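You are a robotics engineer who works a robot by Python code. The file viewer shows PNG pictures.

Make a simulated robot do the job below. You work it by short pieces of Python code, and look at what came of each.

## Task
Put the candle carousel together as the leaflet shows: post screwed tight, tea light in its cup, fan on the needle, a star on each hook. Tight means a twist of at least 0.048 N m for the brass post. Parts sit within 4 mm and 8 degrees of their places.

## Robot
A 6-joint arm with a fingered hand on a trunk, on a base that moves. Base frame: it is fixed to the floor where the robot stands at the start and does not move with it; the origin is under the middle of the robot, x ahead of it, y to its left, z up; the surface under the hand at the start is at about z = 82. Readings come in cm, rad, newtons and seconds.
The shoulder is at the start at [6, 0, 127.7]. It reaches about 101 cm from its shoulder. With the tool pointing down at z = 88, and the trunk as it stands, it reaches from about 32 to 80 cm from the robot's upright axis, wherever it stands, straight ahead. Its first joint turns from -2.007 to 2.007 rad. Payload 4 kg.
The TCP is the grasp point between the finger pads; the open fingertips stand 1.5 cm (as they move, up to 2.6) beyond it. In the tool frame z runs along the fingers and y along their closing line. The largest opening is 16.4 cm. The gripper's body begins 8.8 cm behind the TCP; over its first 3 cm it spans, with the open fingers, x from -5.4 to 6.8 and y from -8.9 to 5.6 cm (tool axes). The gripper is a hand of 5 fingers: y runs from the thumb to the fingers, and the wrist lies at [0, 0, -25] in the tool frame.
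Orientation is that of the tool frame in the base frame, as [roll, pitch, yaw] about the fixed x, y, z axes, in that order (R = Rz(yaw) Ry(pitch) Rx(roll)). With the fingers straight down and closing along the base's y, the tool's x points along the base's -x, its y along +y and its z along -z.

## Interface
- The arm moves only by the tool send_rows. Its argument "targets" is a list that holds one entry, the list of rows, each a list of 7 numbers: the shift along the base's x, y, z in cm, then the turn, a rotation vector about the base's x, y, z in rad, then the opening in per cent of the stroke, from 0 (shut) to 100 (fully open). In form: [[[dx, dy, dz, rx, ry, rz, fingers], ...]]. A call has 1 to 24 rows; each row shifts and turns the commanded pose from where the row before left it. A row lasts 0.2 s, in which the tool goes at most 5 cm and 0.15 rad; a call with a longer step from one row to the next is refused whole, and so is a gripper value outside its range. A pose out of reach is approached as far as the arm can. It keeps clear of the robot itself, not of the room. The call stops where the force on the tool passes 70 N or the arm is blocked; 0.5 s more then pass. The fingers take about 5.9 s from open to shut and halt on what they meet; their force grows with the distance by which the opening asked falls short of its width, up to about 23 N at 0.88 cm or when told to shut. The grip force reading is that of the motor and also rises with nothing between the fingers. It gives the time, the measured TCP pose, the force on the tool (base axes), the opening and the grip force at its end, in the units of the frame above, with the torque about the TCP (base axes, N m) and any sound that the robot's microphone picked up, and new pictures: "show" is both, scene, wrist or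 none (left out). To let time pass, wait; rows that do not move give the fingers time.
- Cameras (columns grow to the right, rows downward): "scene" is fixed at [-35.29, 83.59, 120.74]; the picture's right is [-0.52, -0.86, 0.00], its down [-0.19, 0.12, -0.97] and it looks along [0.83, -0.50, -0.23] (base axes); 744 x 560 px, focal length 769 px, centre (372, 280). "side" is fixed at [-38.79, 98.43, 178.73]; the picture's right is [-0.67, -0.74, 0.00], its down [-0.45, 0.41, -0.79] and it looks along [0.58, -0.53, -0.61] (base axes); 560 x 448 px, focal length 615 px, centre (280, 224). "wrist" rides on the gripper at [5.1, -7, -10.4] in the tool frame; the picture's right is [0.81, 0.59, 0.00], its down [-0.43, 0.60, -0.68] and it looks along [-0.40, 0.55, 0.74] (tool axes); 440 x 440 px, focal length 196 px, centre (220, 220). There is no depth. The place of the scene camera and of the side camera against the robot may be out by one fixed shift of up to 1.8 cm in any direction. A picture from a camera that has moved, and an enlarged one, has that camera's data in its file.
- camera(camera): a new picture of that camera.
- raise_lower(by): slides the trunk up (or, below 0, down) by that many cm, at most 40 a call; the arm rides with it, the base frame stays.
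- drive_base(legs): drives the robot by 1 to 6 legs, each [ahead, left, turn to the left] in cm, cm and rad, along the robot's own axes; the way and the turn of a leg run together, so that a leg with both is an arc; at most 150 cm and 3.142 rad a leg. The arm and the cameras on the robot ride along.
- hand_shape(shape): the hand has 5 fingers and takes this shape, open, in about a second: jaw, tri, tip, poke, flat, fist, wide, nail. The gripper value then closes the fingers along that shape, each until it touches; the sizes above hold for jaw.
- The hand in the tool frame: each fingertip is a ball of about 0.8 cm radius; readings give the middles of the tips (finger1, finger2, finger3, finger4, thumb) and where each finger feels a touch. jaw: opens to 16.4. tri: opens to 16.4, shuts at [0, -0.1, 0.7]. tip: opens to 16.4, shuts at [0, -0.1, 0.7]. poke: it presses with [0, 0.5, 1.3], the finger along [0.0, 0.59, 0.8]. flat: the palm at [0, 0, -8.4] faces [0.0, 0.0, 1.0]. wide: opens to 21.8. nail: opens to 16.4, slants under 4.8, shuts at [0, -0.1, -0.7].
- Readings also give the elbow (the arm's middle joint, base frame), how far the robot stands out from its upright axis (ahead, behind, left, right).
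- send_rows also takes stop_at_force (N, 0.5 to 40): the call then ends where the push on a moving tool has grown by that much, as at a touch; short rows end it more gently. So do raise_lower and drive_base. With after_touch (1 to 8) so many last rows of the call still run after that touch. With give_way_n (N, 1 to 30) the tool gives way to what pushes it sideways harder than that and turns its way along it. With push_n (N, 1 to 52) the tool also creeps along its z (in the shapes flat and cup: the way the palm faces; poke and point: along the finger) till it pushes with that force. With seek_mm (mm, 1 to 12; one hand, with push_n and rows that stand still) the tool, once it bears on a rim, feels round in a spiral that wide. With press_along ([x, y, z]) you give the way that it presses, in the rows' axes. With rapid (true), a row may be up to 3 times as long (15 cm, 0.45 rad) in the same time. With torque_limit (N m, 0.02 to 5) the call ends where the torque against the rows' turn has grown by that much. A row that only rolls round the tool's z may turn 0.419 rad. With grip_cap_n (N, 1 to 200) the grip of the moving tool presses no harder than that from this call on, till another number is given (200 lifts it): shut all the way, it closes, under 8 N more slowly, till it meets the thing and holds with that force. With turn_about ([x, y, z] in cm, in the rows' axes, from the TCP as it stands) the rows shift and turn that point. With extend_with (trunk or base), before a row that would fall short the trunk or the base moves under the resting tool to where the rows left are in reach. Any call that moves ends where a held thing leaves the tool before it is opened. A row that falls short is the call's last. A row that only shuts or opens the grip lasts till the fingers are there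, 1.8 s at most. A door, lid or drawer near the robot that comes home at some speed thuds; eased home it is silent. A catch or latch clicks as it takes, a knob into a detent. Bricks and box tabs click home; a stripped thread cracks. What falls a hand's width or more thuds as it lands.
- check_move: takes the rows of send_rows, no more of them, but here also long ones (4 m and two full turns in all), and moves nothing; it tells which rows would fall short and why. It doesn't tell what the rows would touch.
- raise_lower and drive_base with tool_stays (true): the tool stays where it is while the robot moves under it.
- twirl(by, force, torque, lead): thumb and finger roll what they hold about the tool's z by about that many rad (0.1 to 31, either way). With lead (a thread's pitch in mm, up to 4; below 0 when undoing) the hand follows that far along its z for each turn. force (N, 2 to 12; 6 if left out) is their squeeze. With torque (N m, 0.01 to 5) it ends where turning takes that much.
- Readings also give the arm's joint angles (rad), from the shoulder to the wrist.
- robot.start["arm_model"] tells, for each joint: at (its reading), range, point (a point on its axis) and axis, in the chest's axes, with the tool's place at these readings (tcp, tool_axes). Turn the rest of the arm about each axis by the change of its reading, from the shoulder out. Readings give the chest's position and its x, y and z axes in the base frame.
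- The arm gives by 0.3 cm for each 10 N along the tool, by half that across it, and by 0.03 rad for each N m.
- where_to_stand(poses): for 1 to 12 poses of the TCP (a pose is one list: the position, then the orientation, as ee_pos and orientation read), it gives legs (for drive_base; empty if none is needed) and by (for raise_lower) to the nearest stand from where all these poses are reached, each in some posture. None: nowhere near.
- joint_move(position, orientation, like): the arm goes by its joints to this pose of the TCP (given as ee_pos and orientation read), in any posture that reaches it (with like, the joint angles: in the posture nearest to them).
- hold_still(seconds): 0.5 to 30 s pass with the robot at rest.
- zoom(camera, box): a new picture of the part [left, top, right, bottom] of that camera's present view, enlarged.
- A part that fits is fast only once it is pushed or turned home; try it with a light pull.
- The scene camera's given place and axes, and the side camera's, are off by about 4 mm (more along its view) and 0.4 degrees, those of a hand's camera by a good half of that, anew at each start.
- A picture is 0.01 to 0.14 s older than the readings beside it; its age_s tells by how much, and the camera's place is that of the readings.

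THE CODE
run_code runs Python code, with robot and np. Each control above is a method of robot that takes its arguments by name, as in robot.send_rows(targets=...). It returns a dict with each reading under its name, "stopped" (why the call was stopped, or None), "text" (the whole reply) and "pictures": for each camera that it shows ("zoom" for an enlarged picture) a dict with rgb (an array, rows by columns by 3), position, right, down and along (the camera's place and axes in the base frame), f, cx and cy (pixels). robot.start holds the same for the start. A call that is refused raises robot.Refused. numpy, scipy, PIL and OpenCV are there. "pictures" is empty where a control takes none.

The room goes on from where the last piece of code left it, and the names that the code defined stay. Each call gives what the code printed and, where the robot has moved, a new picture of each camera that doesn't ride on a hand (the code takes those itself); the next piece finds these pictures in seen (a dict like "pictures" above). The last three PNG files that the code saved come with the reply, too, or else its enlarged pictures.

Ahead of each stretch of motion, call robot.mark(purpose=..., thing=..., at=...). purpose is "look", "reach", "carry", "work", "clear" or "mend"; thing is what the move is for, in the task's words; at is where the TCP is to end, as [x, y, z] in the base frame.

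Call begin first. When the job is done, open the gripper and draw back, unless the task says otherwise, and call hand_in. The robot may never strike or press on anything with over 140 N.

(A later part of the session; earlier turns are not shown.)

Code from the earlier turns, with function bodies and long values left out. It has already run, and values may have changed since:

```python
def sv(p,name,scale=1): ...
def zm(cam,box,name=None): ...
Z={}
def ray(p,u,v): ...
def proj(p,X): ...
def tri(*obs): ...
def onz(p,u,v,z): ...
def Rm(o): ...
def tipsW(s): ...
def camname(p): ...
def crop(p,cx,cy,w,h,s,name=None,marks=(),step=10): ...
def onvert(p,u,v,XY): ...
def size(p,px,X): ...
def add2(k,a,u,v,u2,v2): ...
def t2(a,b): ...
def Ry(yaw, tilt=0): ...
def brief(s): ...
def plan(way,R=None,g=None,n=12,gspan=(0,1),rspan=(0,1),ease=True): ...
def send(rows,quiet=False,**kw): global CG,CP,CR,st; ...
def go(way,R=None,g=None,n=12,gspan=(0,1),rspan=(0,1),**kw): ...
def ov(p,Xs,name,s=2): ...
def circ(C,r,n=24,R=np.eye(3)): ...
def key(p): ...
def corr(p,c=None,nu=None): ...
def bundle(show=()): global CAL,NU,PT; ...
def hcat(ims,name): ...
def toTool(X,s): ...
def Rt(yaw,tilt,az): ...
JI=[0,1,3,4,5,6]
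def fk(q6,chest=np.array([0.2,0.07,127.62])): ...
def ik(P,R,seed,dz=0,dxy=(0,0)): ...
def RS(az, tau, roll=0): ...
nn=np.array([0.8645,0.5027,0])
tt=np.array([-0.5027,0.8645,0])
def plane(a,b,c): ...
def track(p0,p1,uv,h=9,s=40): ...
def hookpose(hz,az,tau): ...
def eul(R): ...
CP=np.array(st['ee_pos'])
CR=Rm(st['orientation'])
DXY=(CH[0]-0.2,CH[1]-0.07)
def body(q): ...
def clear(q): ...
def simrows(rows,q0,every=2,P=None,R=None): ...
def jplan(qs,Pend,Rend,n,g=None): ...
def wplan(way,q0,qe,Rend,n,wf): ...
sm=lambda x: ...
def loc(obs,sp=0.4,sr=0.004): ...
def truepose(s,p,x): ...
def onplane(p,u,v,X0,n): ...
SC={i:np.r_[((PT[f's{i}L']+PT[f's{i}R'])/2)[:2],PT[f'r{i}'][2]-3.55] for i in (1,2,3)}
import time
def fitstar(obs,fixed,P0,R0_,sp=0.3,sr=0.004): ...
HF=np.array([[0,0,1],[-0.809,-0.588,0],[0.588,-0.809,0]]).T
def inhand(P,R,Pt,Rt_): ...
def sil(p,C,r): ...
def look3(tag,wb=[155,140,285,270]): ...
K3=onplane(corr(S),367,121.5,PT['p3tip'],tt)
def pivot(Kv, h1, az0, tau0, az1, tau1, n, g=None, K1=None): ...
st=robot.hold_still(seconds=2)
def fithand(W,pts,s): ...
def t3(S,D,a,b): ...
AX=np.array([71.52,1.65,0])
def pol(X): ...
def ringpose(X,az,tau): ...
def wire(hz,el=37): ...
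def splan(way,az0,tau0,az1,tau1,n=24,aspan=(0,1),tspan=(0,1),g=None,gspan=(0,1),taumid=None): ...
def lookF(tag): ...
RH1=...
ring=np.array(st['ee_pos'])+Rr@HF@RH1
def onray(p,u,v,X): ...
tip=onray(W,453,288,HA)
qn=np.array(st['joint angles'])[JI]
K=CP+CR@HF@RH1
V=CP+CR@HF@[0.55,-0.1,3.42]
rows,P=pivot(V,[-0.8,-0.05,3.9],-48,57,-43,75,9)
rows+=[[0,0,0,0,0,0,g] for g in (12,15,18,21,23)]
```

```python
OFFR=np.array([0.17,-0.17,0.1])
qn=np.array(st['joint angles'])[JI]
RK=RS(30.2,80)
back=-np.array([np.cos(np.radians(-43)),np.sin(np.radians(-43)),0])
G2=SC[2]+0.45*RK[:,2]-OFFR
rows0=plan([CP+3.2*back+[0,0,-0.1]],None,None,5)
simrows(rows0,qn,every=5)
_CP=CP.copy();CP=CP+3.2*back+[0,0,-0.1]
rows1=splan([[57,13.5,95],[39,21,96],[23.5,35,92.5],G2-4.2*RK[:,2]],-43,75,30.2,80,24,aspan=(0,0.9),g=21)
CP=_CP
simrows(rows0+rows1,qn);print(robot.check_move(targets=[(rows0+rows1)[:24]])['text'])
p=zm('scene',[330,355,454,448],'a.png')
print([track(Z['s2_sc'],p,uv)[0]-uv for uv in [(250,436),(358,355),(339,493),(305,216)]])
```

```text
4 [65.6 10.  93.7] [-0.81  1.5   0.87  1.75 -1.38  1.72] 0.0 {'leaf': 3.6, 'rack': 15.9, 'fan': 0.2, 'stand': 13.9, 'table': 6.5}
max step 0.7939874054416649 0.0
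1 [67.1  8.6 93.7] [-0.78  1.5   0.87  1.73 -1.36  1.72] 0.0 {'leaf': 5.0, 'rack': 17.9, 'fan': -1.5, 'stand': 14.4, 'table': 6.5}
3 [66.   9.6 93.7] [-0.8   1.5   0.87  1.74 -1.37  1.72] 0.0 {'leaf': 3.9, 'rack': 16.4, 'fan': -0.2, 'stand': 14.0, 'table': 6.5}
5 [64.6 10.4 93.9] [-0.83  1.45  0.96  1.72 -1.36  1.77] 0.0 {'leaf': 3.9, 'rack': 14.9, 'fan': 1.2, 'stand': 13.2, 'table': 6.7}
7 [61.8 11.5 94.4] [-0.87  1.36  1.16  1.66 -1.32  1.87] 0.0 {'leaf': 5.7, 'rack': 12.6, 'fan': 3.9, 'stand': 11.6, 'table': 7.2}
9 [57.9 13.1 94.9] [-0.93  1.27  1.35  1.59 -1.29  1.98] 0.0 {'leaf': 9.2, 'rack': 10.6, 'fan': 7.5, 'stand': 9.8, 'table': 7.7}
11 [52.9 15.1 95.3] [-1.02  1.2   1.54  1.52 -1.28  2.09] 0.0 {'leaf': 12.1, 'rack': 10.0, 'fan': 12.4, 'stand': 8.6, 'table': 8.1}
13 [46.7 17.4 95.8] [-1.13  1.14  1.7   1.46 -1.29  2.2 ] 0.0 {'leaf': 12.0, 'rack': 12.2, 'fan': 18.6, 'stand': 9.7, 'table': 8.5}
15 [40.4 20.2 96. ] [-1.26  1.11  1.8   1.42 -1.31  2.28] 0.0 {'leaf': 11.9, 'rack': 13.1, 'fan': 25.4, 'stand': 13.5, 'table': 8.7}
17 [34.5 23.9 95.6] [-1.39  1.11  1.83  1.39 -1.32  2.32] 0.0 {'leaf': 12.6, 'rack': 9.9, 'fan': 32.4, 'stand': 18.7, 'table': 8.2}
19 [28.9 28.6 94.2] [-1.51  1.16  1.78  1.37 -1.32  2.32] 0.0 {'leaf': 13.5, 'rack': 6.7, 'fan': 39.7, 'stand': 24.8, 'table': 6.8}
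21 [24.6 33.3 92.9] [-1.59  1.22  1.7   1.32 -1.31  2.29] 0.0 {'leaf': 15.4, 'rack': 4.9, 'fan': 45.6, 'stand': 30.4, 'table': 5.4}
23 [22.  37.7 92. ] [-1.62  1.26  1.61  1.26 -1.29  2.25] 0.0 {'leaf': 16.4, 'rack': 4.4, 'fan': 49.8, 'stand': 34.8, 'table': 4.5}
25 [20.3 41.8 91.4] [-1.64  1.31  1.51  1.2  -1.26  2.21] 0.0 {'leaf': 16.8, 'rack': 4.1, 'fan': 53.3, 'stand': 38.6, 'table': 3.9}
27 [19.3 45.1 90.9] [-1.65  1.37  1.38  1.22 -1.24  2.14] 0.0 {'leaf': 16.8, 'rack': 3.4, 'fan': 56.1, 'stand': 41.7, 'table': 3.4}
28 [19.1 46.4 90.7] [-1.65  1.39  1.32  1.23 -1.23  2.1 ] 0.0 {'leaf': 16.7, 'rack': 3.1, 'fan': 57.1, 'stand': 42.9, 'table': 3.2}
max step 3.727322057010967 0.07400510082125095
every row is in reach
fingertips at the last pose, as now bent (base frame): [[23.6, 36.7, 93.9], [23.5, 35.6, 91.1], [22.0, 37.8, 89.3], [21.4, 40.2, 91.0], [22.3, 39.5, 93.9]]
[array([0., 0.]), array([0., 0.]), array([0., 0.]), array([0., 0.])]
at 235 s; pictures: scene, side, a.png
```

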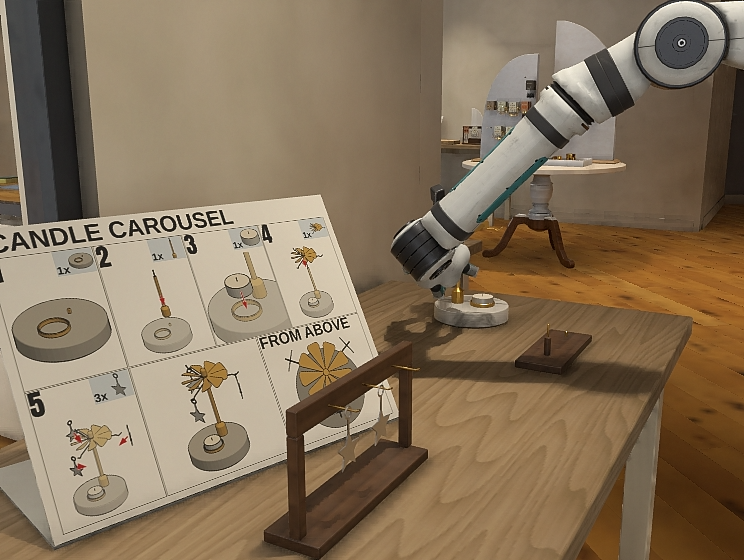

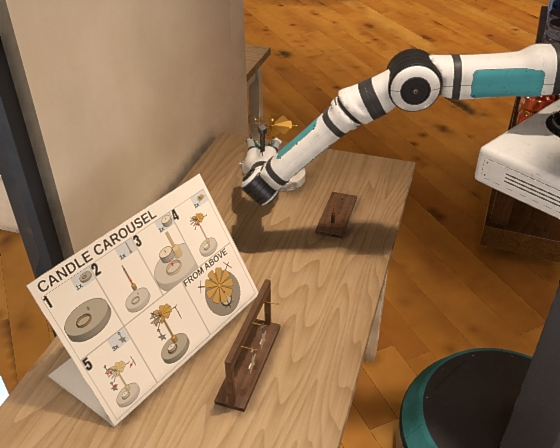

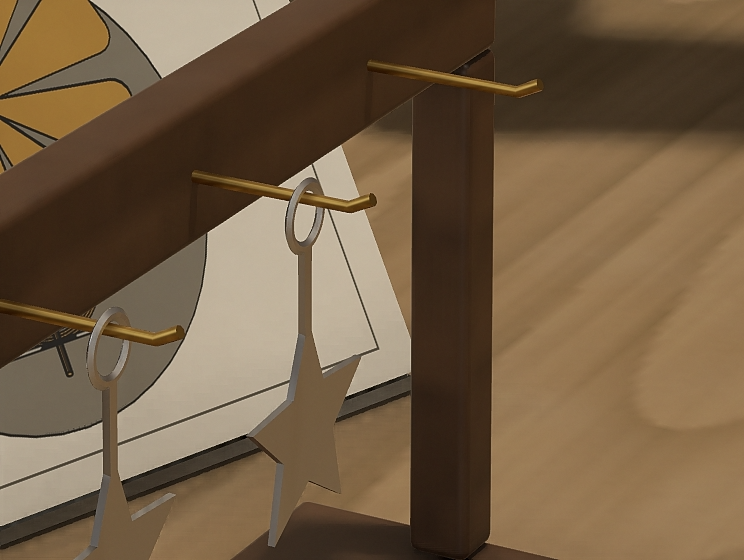

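```python
robot.mark(purpose='clear',thing='star',at=(CP+3.2*back).tolist())
send(rows0,quiet=True)
robot.mark(purpose='reach',thing='star',at=G2.tolist())
send(rows1)
Z['m1_sc']=zm('scene',[400,190,524,283],'a.png')
Z['m1_sd']=zm('side',[226,100,319,175]);sv(Z['m1_sd'],'b.png',2)
Z['wm1']=zm('wrist',[140,100,300,260]);ov(Z['wm1'],[PT[k]-OFFR-CP+st['ee_pos'] for k in ['r2','s2L','s2R','s2BL','s2BR','p2tip','p2root']],'c.png')
```

```text
{'stopped': None, 'time_s': 242.1, 'ee_pos': [19.02, 46.48, 90.76], 'orientation': [-1.781, -0.619, -0.92], 'contact_force': [0.1, 0.3, -0.1], 'wrist_torque': [0.05, 0.01, 0.01], 'opening': 3.46, 'grip_force': 0.1, 'fingertips': [[2.47, -0.9, 0.67], [1.49, 2.05, 0.63], [-1.58, 2.0, 0.6], [-2.39, -0.76, 0.66], [0.1, -2.58, 0.62]], 'joint angles': [-1.649, 1.384, 0.0, 1.33, 1.227, -1.234, 2.108]}
  > joints allow a turn about the tool's z of: [0.873, -5.061]
cmd [19.096 46.446 90.728] err [-0.076  0.034  0.032] [ 0.001 -0.004  0.001]
at 242 s; pictures: scene, side, a.png, b.png, c.png
```

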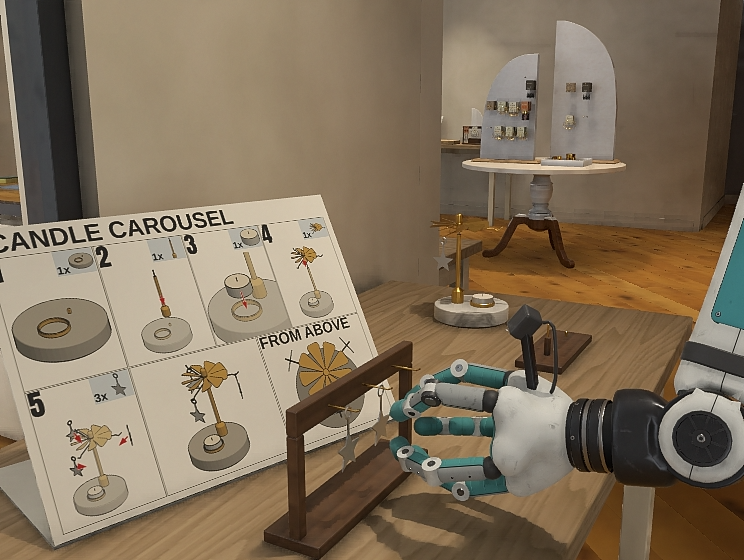

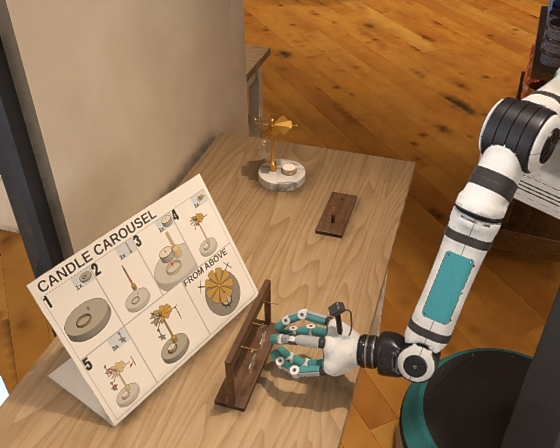

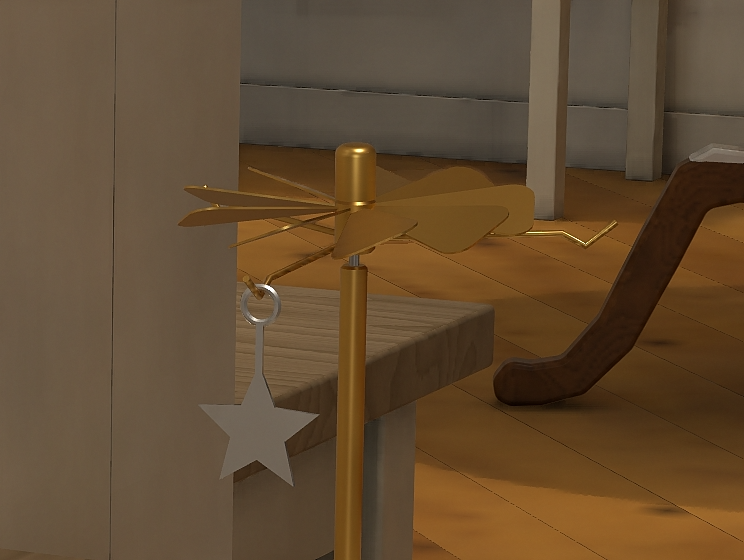

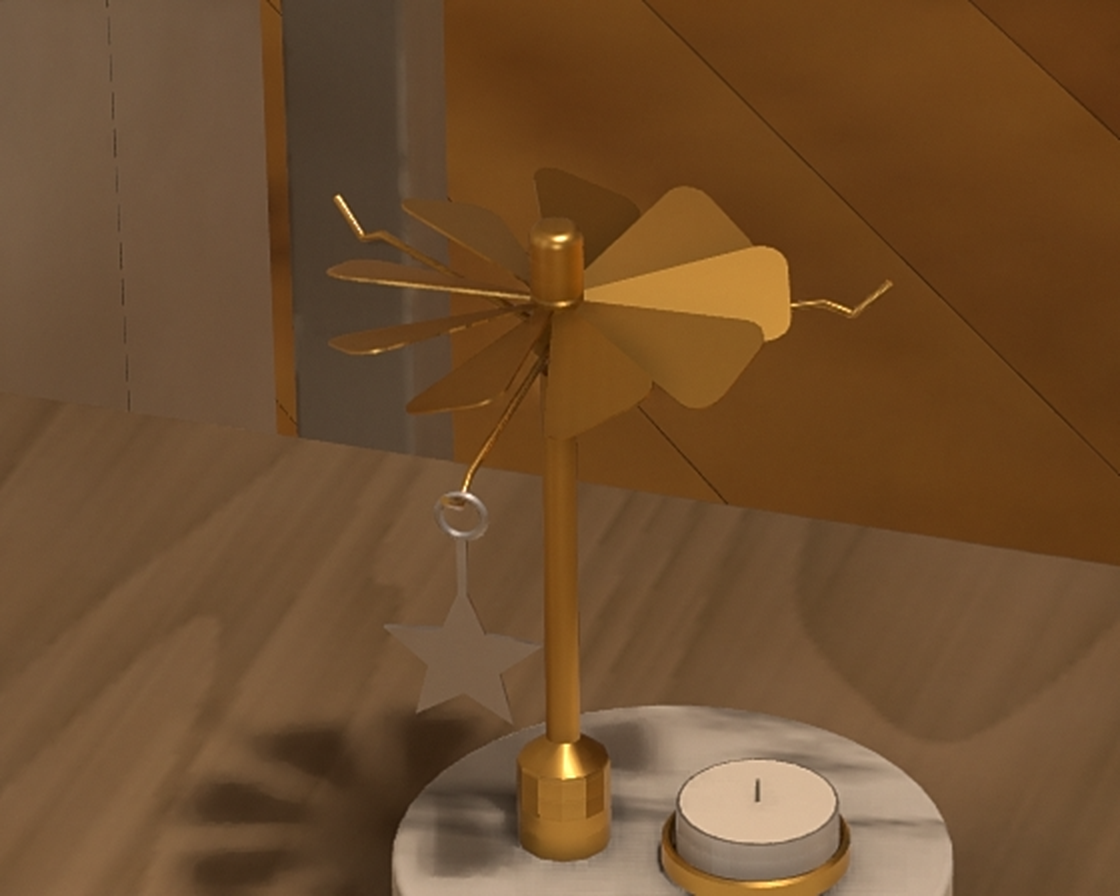

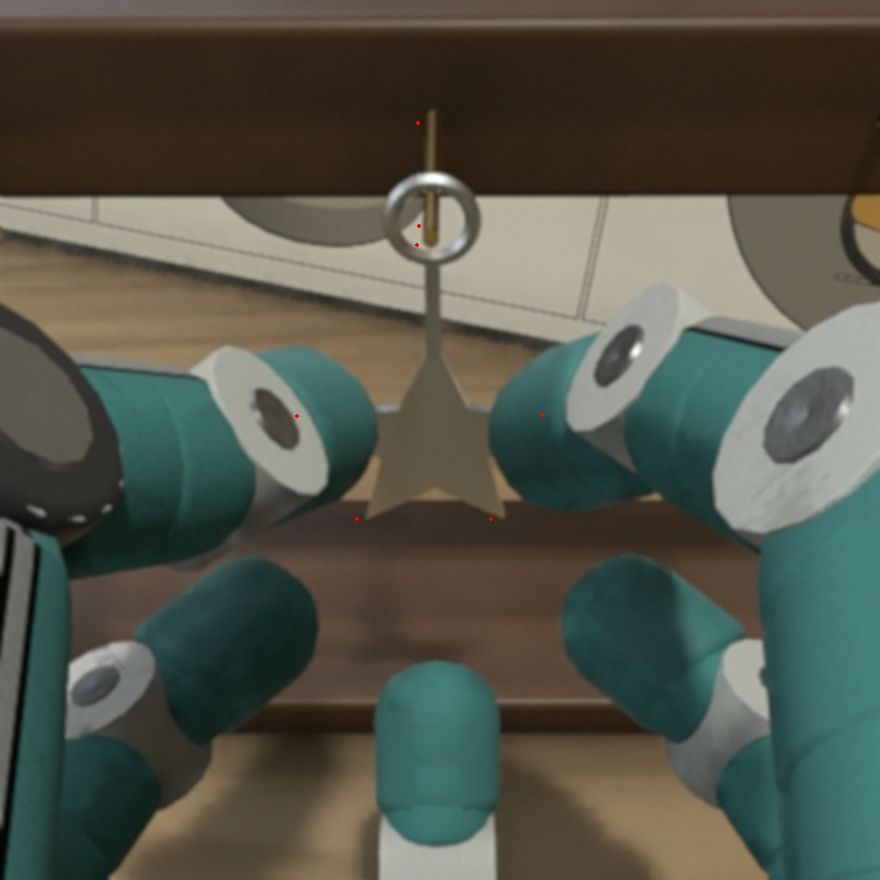

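```python
rows=plan([G2+[0,0,0.04]],None,18,n=7,gspan=(0.6,1))+[[0,0,0,0,0,0,g] for g in (15,13,11,9,9)]
send(rows,grip_cap_n=3)
def lookR(tag,b=[335,365,459,458],d=[228,300,321,375]):
    Z[tag+'_sc']=zm('scene',b,'a.png')
    Z[tag+'_sd']=zm('side',d);sv(Z[tag+'_sd'],'b.png',2)
    Z['w'+tag]=zm('wrist',[155,140,285,270]);sv(Z['w'+tag],'c.png',2)
lookR('m2')
```

```text
{'stopped': None, 'time_s': 246.6, 'ee_pos': [22.65, 48.46, 90.07], 'orientation': [-1.783, -0.617, -0.922], 'contact_force': [0.9, 0.7, 0.2], 'wrist_torque': [-0.02, 0.01, 0.0], 'opening': 1.45, 'grip_force': 0.1, 'fingertips': [[1.3, -0.45, 0.63], [0.81, 1.13, 0.59], [-0.95, 1.15, 0.53], [-1.38, -0.53, 0.63], [0.06, -1.38, 0.56]], 'joint angles': [-1.583, 1.435, 0.0, 1.227, 1.182, -1.187, 2.068]}
  > mean force: [0.01, -0.01, 0.02]
  > joints allow a turn about the tool's z of: [0.873, -5.061]
cmd [22.671 48.526 90.039] err [-0.021 -0.066  0.031] [ 0.001 -0.001 -0.002]
at 247 s; pictures: scene, side, a.png, b.png, c.png
```

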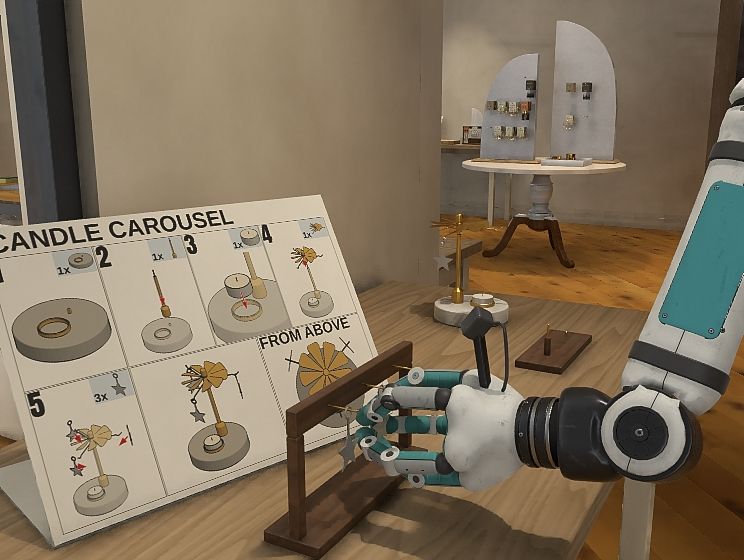

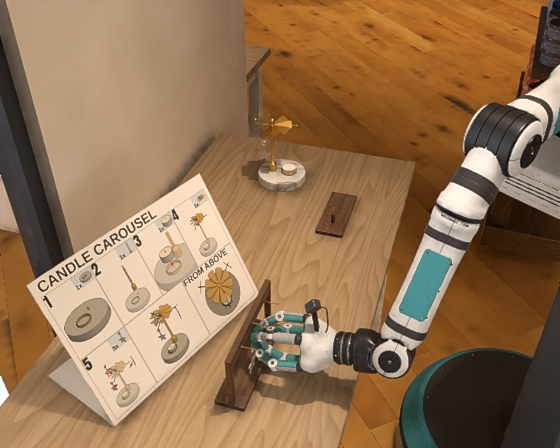

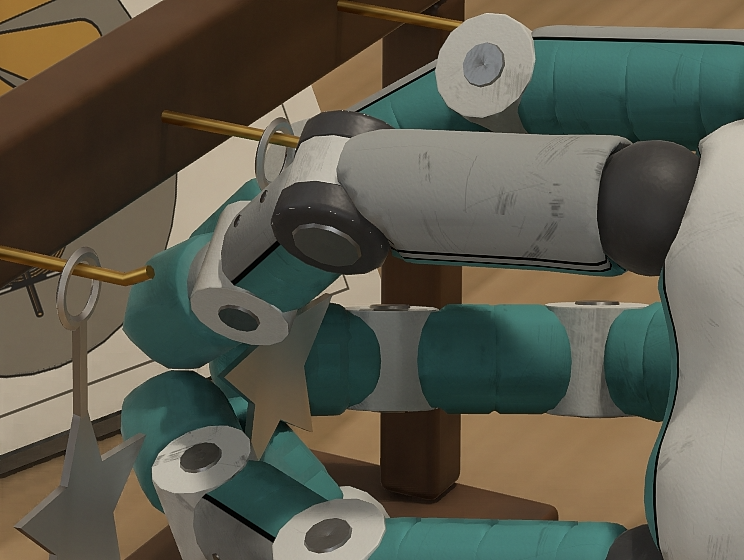

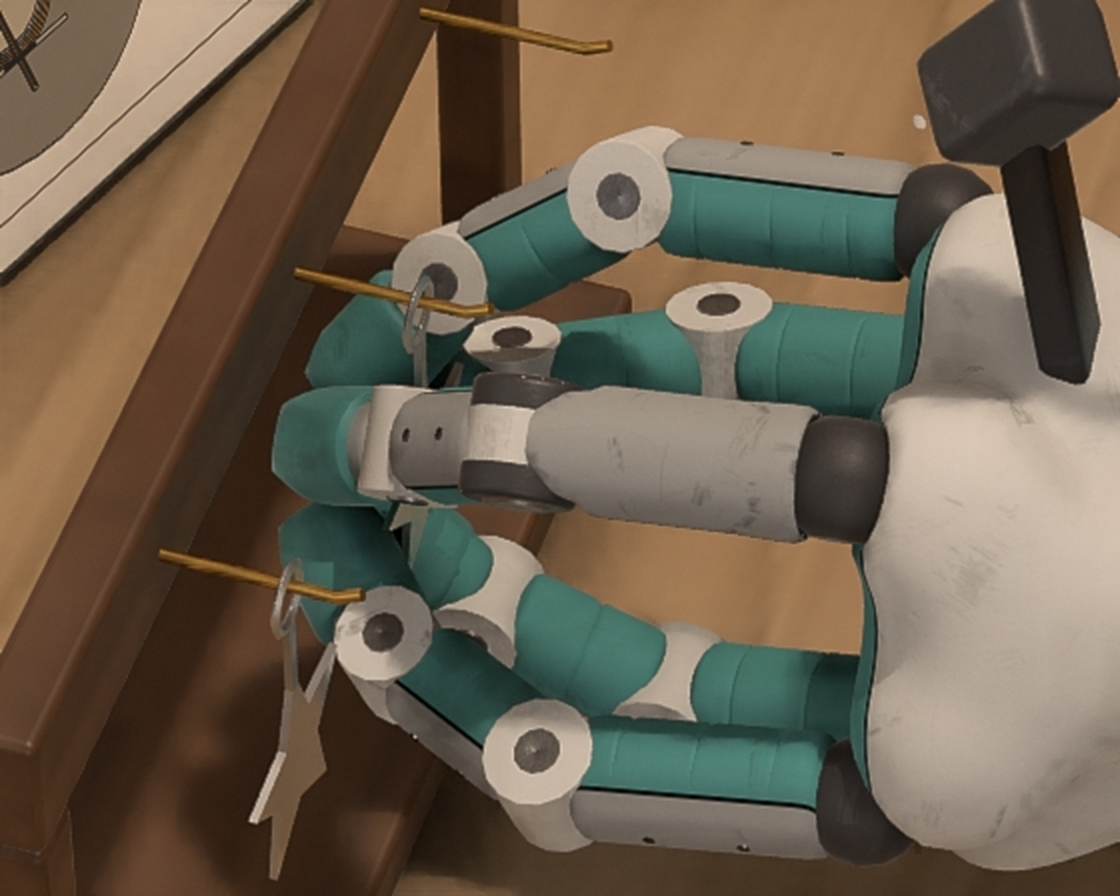

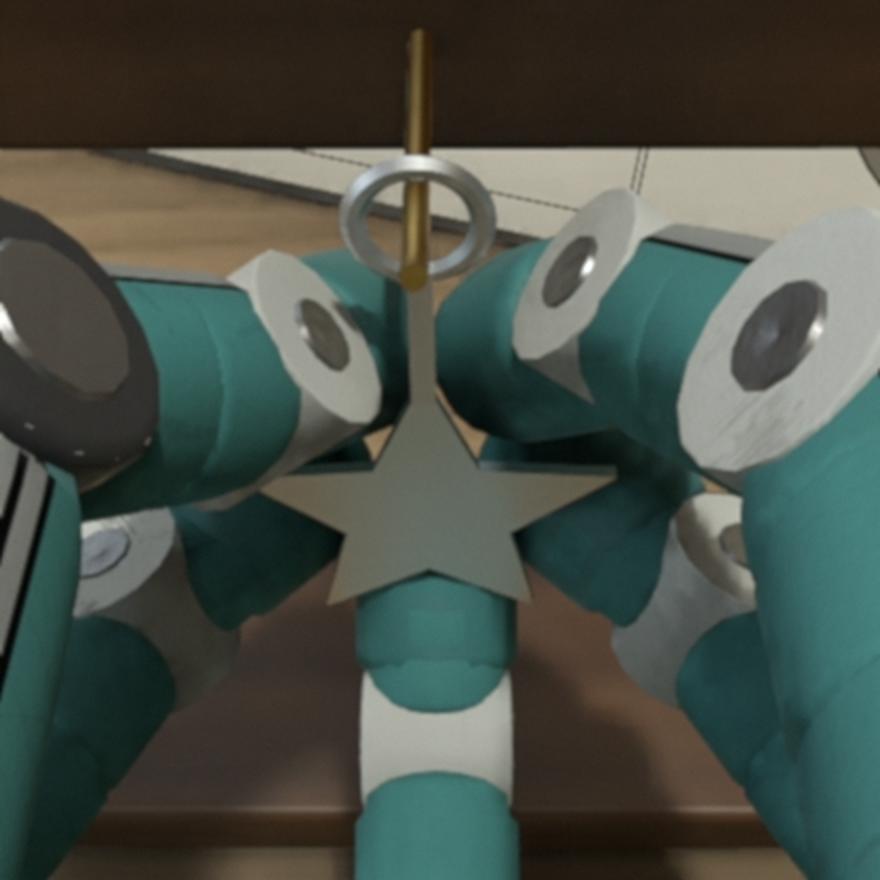

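```python
OFFV=OFFR-0.05*tt
KN2=K3+PT['r2']-PT['r3']
rows,P=pivot(PT['r2']+[0,0,0.31],[-0.38,0,3.58],30.2,80,30.2,52,11,K1=KN2)
robot.mark(purpose='carry',thing='star',at=P.tolist())
send(rows)
lookR('m3')
```

```text
h0 [-1.1    0.     3.765] end [19.992 46.961 90.875]
{'stopped': None, 'time_s': 249.1, 'ee_pos': [19.82, 46.95, 91.07], 'orientation': [-2.338, -0.483, -0.622], 'contact_force': [-0.4, 0.2, 0.6], 'wrist_torque': [0.01, 0.0, 0.02], 'opening': 1.4, 'grip_force': 0.1, 'fingertips': [[1.4, -0.46, 0.69], [0.84, 1.25, 0.75], [-0.89, 1.26, 0.64], [-1.39, -0.4, 0.7], [0.0, -1.53, 0.65]], 'joint angles': [-1.557, 1.141, 0.0, 1.442, 1.541, -0.742, 1.778]}
  > joints allow a turn about the tool's z of: [1.222, -4.712]
cmd [19.992 46.961 90.875] err [-0.172 -0.011  0.195] [-0.    -0.002  0.001]
at 249 s; pictures: scene, side, a.png, b.png, c.png
```

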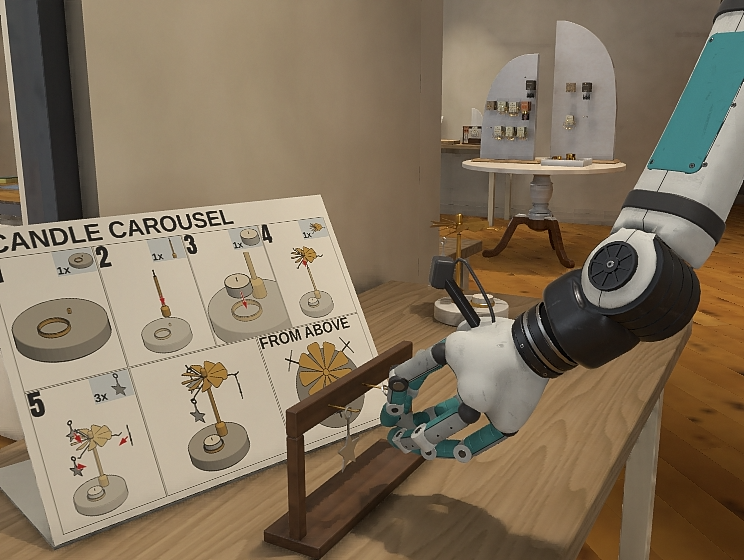

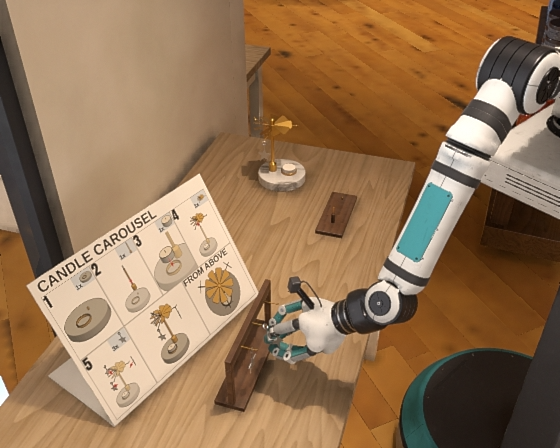

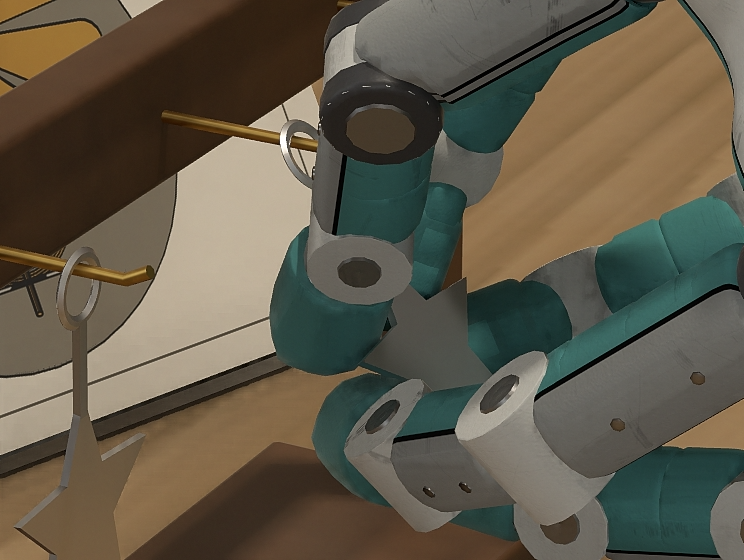

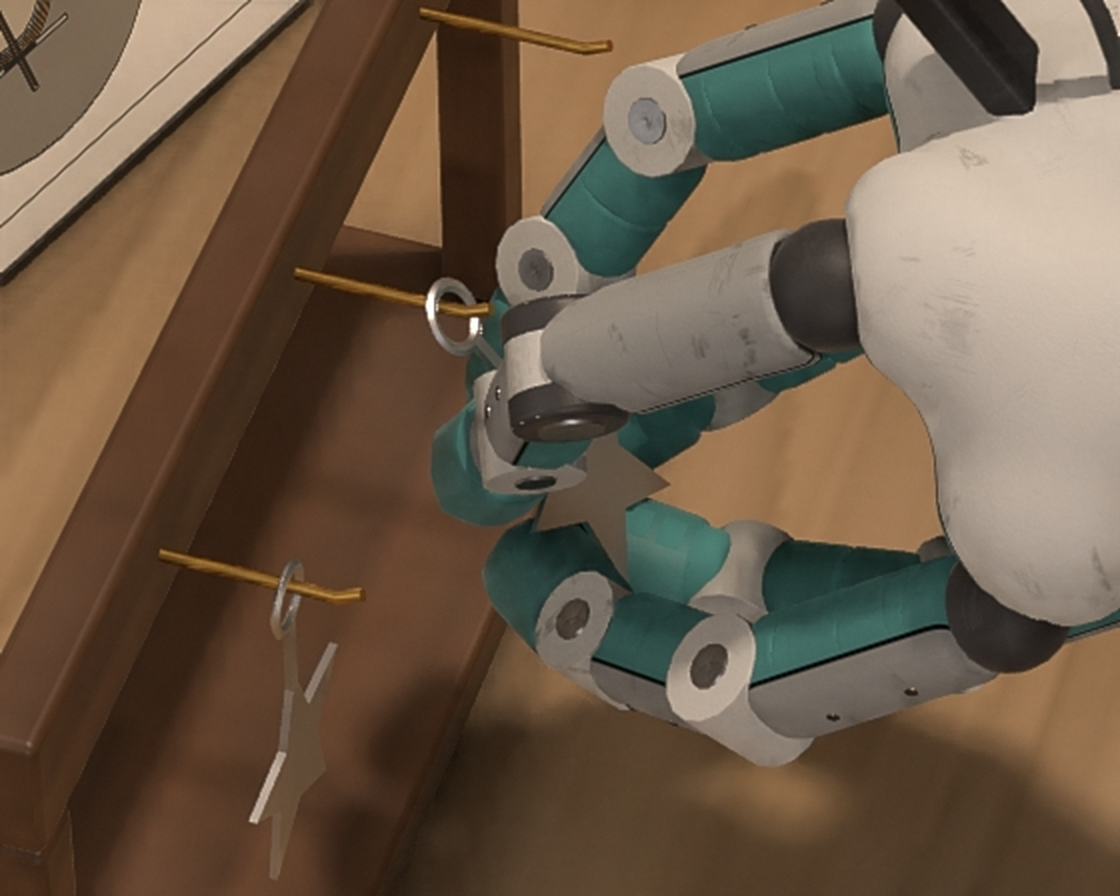

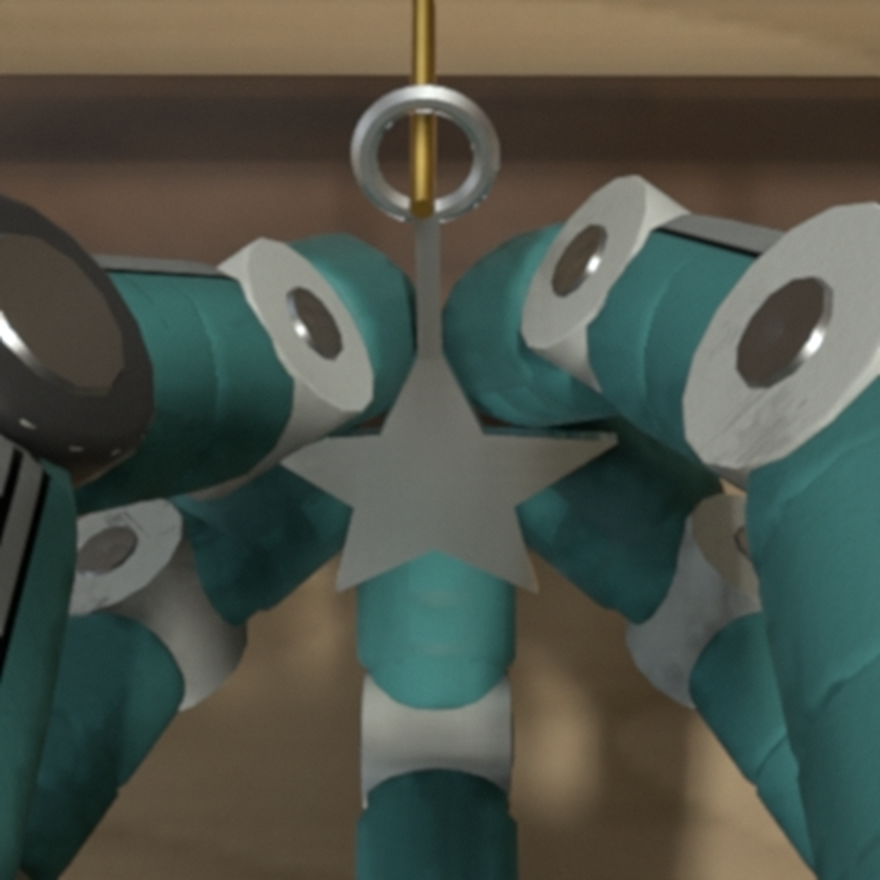

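```python
rows=splan([CP-0.4*nn+[0,0,0.17],CP-0.95*nn+[0,0,0.42],CP-2.2*nn+[0,0,1.4]],30.2,52,30.2,47,9,tspan=(0.55,1))
robot.mark(purpose='carry',thing='star',at=(CP-2.2*nn+[0,0,1.4]).tolist())
send(rows)
lookR('m4')
S,D=Z['m1_sc'],Z['m1_sd']
HB=t3(S,D,(614,223),(889,284));VB=t3(S,D,(585,245),(852,315));print(pol(HB),pol(VB))
qn=np.array(st['joint angles'])[JI]
for az,tau in [(58,55),(50,55),(45,55),(45,75),(55,75)]:
    P,R=ringpose(HB,az,tau);q,e,_=ik(P,R,[0,1,1.8,-1.5,-1,2.8],0,DXY);print(az,tau,P,q,round(e,2))
for hz,az,tau in [(270,70,50),(285,80,45),(300,90,45),(300,85,50),(290,80,70)]:
    a=np.radians(hz);P,R=ringpose(AX+[7.6*np.cos(a),7.6*np.sin(a),98.7],az,tau);q,e,_=ik(P,R,[0,1,1.8,-1.5,-1,2.8],0,DXY);print(hz,az,tau,P,q,round(e,2))
```

```text
{'stopped': None, 'time_s': 251.1, 'ee_pos': [17.95, 45.67, 92.13], 'orientation': [-2.421, -0.448, -0.583], 'contact_force': [0.7, -0.1, -0.3], 'wrist_torque': [0.0, -0.02, -0.03], 'opening': 1.4, 'grip_force': 0.0, 'fingertips': [[1.5, -0.47, 0.72], [0.84, 1.25, 0.75], [-0.89, 1.26, 0.64], [-1.39, -0.4, 0.7], [-0.03, -1.62, 0.71]], 'joint angles': [-1.567, 1.068, 0.0, 1.503, 1.649, -0.689, 1.696]}
  > joints allow a turn about the tool's z of: [1.222, -4.538]
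cmd [18.09  45.855 92.275] err [-0.14  -0.185 -0.145] [ 0.003 -0.006  0.003]
(np.float64(7.6), np.float64(239.4), np.float64(98.59)) (np.float64(6.74), np.float64(238.7), np.float64(97.95))
58 55 [66.424 -6.895 96.103] [ 0.049  0.97   1.689 -1.45  -0.804  3.111] 0.0
50 55 [66.157 -6.705 96.103] [ 0.015  0.931  1.785 -1.218 -0.743  3.007] 0.0
45 55 [66.005 -6.568 96.103] [-0.012  0.911  1.836 -1.061 -0.714  2.936] 0.0
45 75 [66.706 -5.867 95.45 ] [ 0.027  1.108  1.772 -0.885 -1.135  2.722] 0.0
55 75 [66.889 -6.017 95.45 ] [ 0.081  1.147  1.65  -1.152 -1.149  2.839] 0.0
270 70 50 [70.664 -8.358 96.432] [ 0.076  1.084  1.353 -1.91  -0.897  3.439] 0.0
285 80 45 [73.03  -8.397 96.663] [ 0.061  1.196  1.063 -2.186 -1.035  3.618] 0.0
300 90 45 [75.339 -7.676 96.663] [ 0.051  1.422  0.617 -2.314 -1.28   3.71 ] 0.0
300 85 50 [75.117 -7.48  96.432] [ 0.069  1.368  0.772 -2.18  -1.204  3.639] 0.0
290 80 70 [73.856 -7.096 95.694] [ 0.126  1.444  0.859 -1.806 -1.305  3.394] 0.0
at 251 s; pictures: scene, side, a.png, b.png, c.png
```

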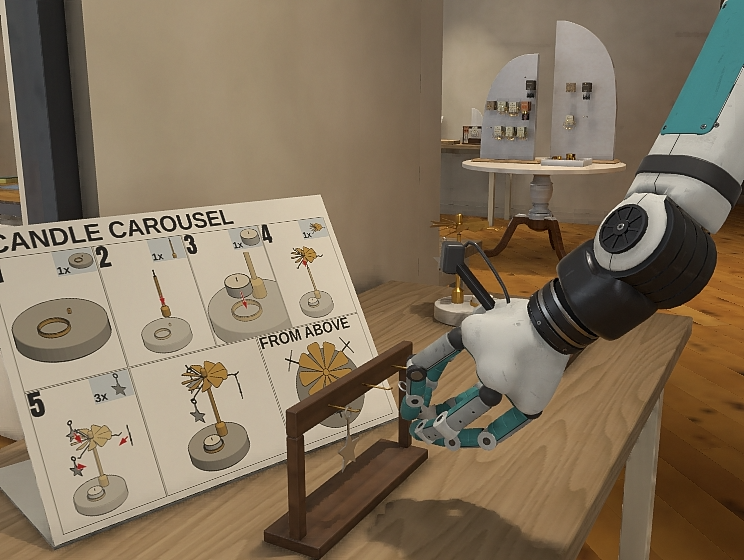

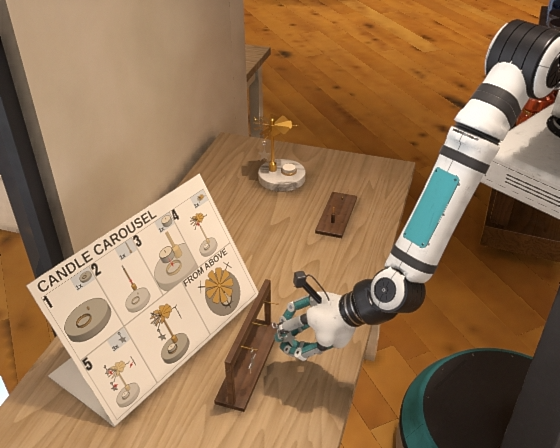

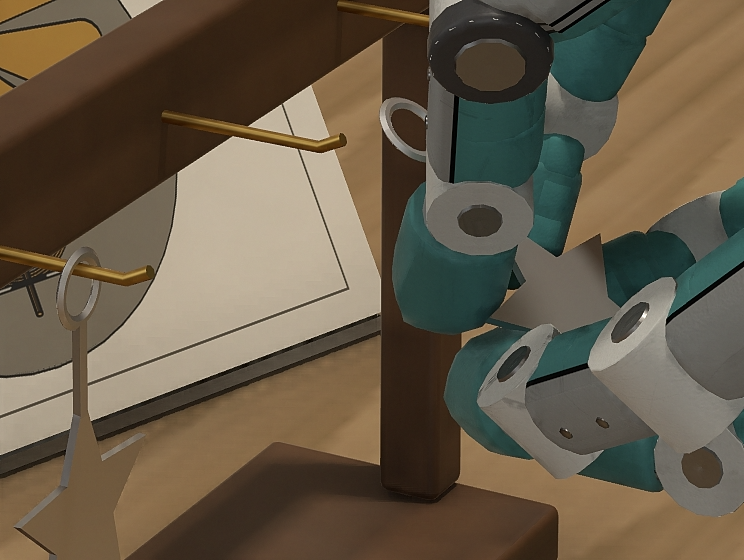

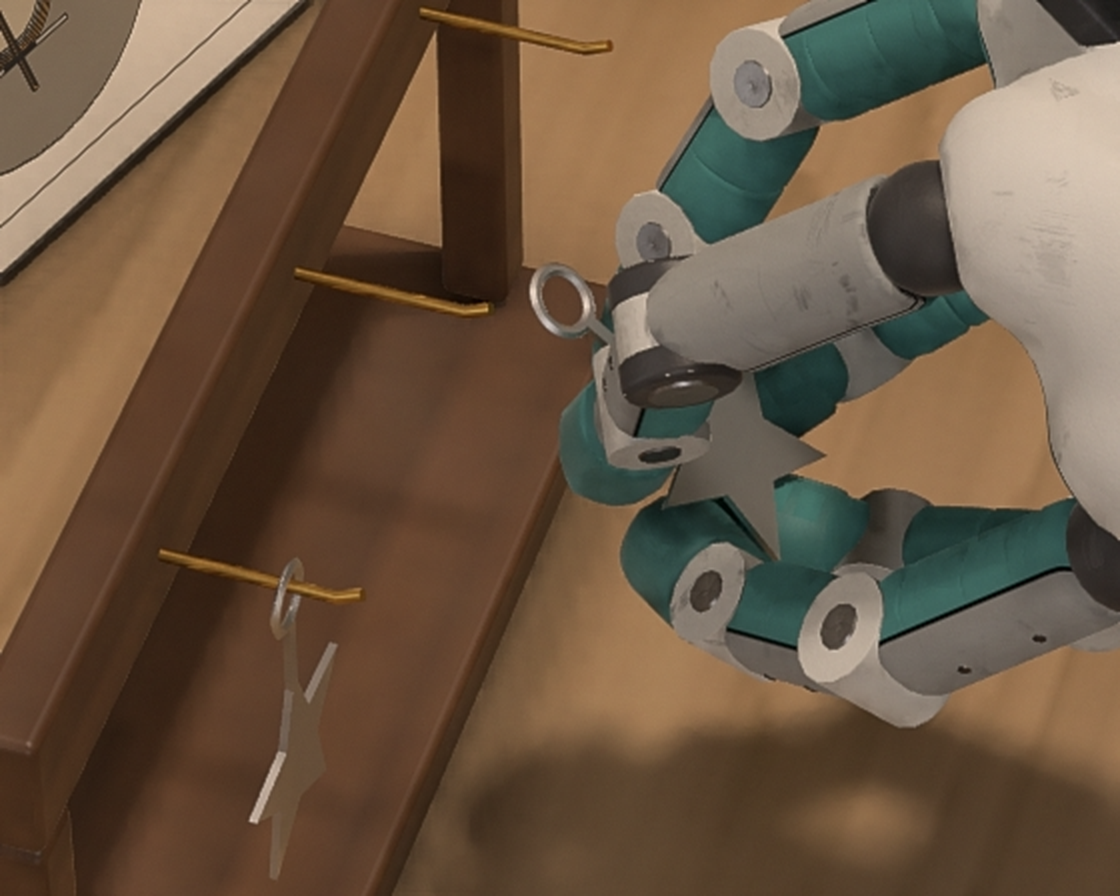

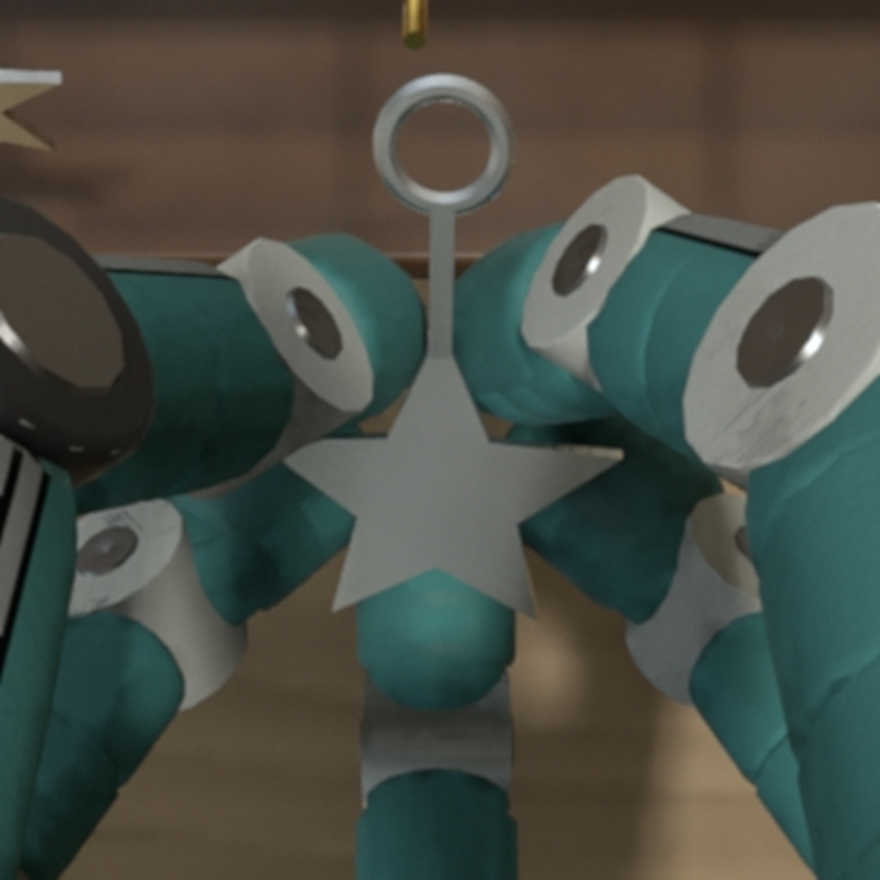

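```python
RH2,_=fithand(Z['wm4'],[('ring',443,143),('R',626,457),('BL',331,613),('BR',537,620),('NL',357,517),('NR',518,523),('UL',387,440),('UR',491,444),('NB',436,568)],st)
RH=np.array([0.35,-0.1,3.42])
P,R=ringpose(HB+1.6*wire(239,42),43,57)
rows=splan([[22,34,95],[39,13,98.5],[57,-5.5,98.2],P],30.2,47,43,57,24,aspan=(0.3,1),tspan=(0.1,0.8))
simrows(rows,qn);print(robot.check_move(targets=[rows])['text'])
```

```text
star in hand [-0.004 -0.304  0.07  -2.326  6.181  1.049] ring [ 0.375 -0.384  3.599] res [ 0.5  1.5 -0.1 -0.5 -0.5  0.2  1.6  1.  -0.6  0.2 -0.1  0.3 -0.5 -1.1
 -0.2 -1.1 -0.1 -0.5  0.7]
1 [18.7 42.8 93. ] [-1.56  1.01  1.62  1.59 -0.68  1.77] 0.0 {'leaf': 18.8, 'rack': 4.7, 'fan': 54.4, 'stand': 40.6, 'table': 7.6}
3 [20.1 38.6 94. ] [-1.53  0.92  1.78  1.45 -0.68  1.91] 0.0 {'leaf': 18.8, 'rack': 5.7, 'fan': 50.9, 'stand': 36.8, 'table': 8.5}
5 [22.2 33.6 95.1] [-1.49  0.84  1.97  1.28 -0.7   2.07] 0.0 {'leaf': 18.4, 'rack': 6.4, 'fan': 46.4, 'stand': 32.0, 'table': 9.5}
7 [25.9 27.7 96.4] [-1.39  0.75  2.15  1.05 -0.73  2.24] 0.0 {'leaf': 17.2, 'rack': 9.3, 'fan': 40.4, 'stand': 25.9, 'table': 10.7}
9 [31.3 21.3 97.7] [-1.2   0.68  2.31  0.73 -0.78  2.39] 0.0 {'leaf': 17.2, 'rack': 14.5, 'fan': 32.8, 'stand': 18.7, 'table': 11.9}
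11 [37.4 14.8 98.5] [-0.94  0.65  2.41  0.38 -0.85  2.48] 0.0 {'leaf': 19.9, 'rack': 21.6, 'fan': 24.9, 'stand': 12.0, 'table': 12.6}
13 [43.   8.1 98.5] [-0.64  0.66  2.44  0.03 -0.9   2.51] 0.0 {'leaf': 24.9, 'rack': 29.4, 'fan': 17.9, 'stand': 7.5, 'table': 12.6}
15 [48.7  1.2 98.4] [-0.33  0.68  2.39 -0.33 -0.91  2.54] 0.0 {'leaf': 31.2, 'rack': 37.9, 'fan': 11.9, 'stand': 8.0, 'table': 12.5}
17 [54.  -3.9 98.3] [-0.13  0.72  2.27 -0.61 -0.87  2.61] 0.0 {'leaf': 36.5, 'rack': 44.7, 'fan': 7.5, 'stand': 12.0, 'table': 12.3}
19 [58.6 -6.  98.1] [-0.05  0.78  2.13 -0.78 -0.82  2.71] 0.0 {'leaf': 39.3, 'rack': 48.8, 'fan': 4.1, 'stand': 15.4, 'table': 12.0}
21 [62.5 -7.  97.5] [-0.01  0.84  2.   -0.9  -0.78  2.8 ] 0.0 {'leaf': 41.2, 'rack': 51.6, 'fan': 1.7, 'stand': 18.0, 'table': 11.5}
23 [65.4 -7.3 97. ] [-0.    0.89  1.89 -0.99 -0.75  2.88] 0.0 {'leaf': 42.3, 'rack': 53.4, 'fan': 0.4, 'stand': 19.9, 'table': 10.9}
max step 4.563949931045828 0.020093229146350474
every row is in reach
fingertips at the last pose, as now bent (base frame): [[66.9, -7.2, 97.7], [66.6, -8.2, 96.2], [65.1, -7.5, 95.4], [64.6, -6.2, 96.2], [65.6, -5.8, 97.7]]
at 251 s; pictures: scene, side
```

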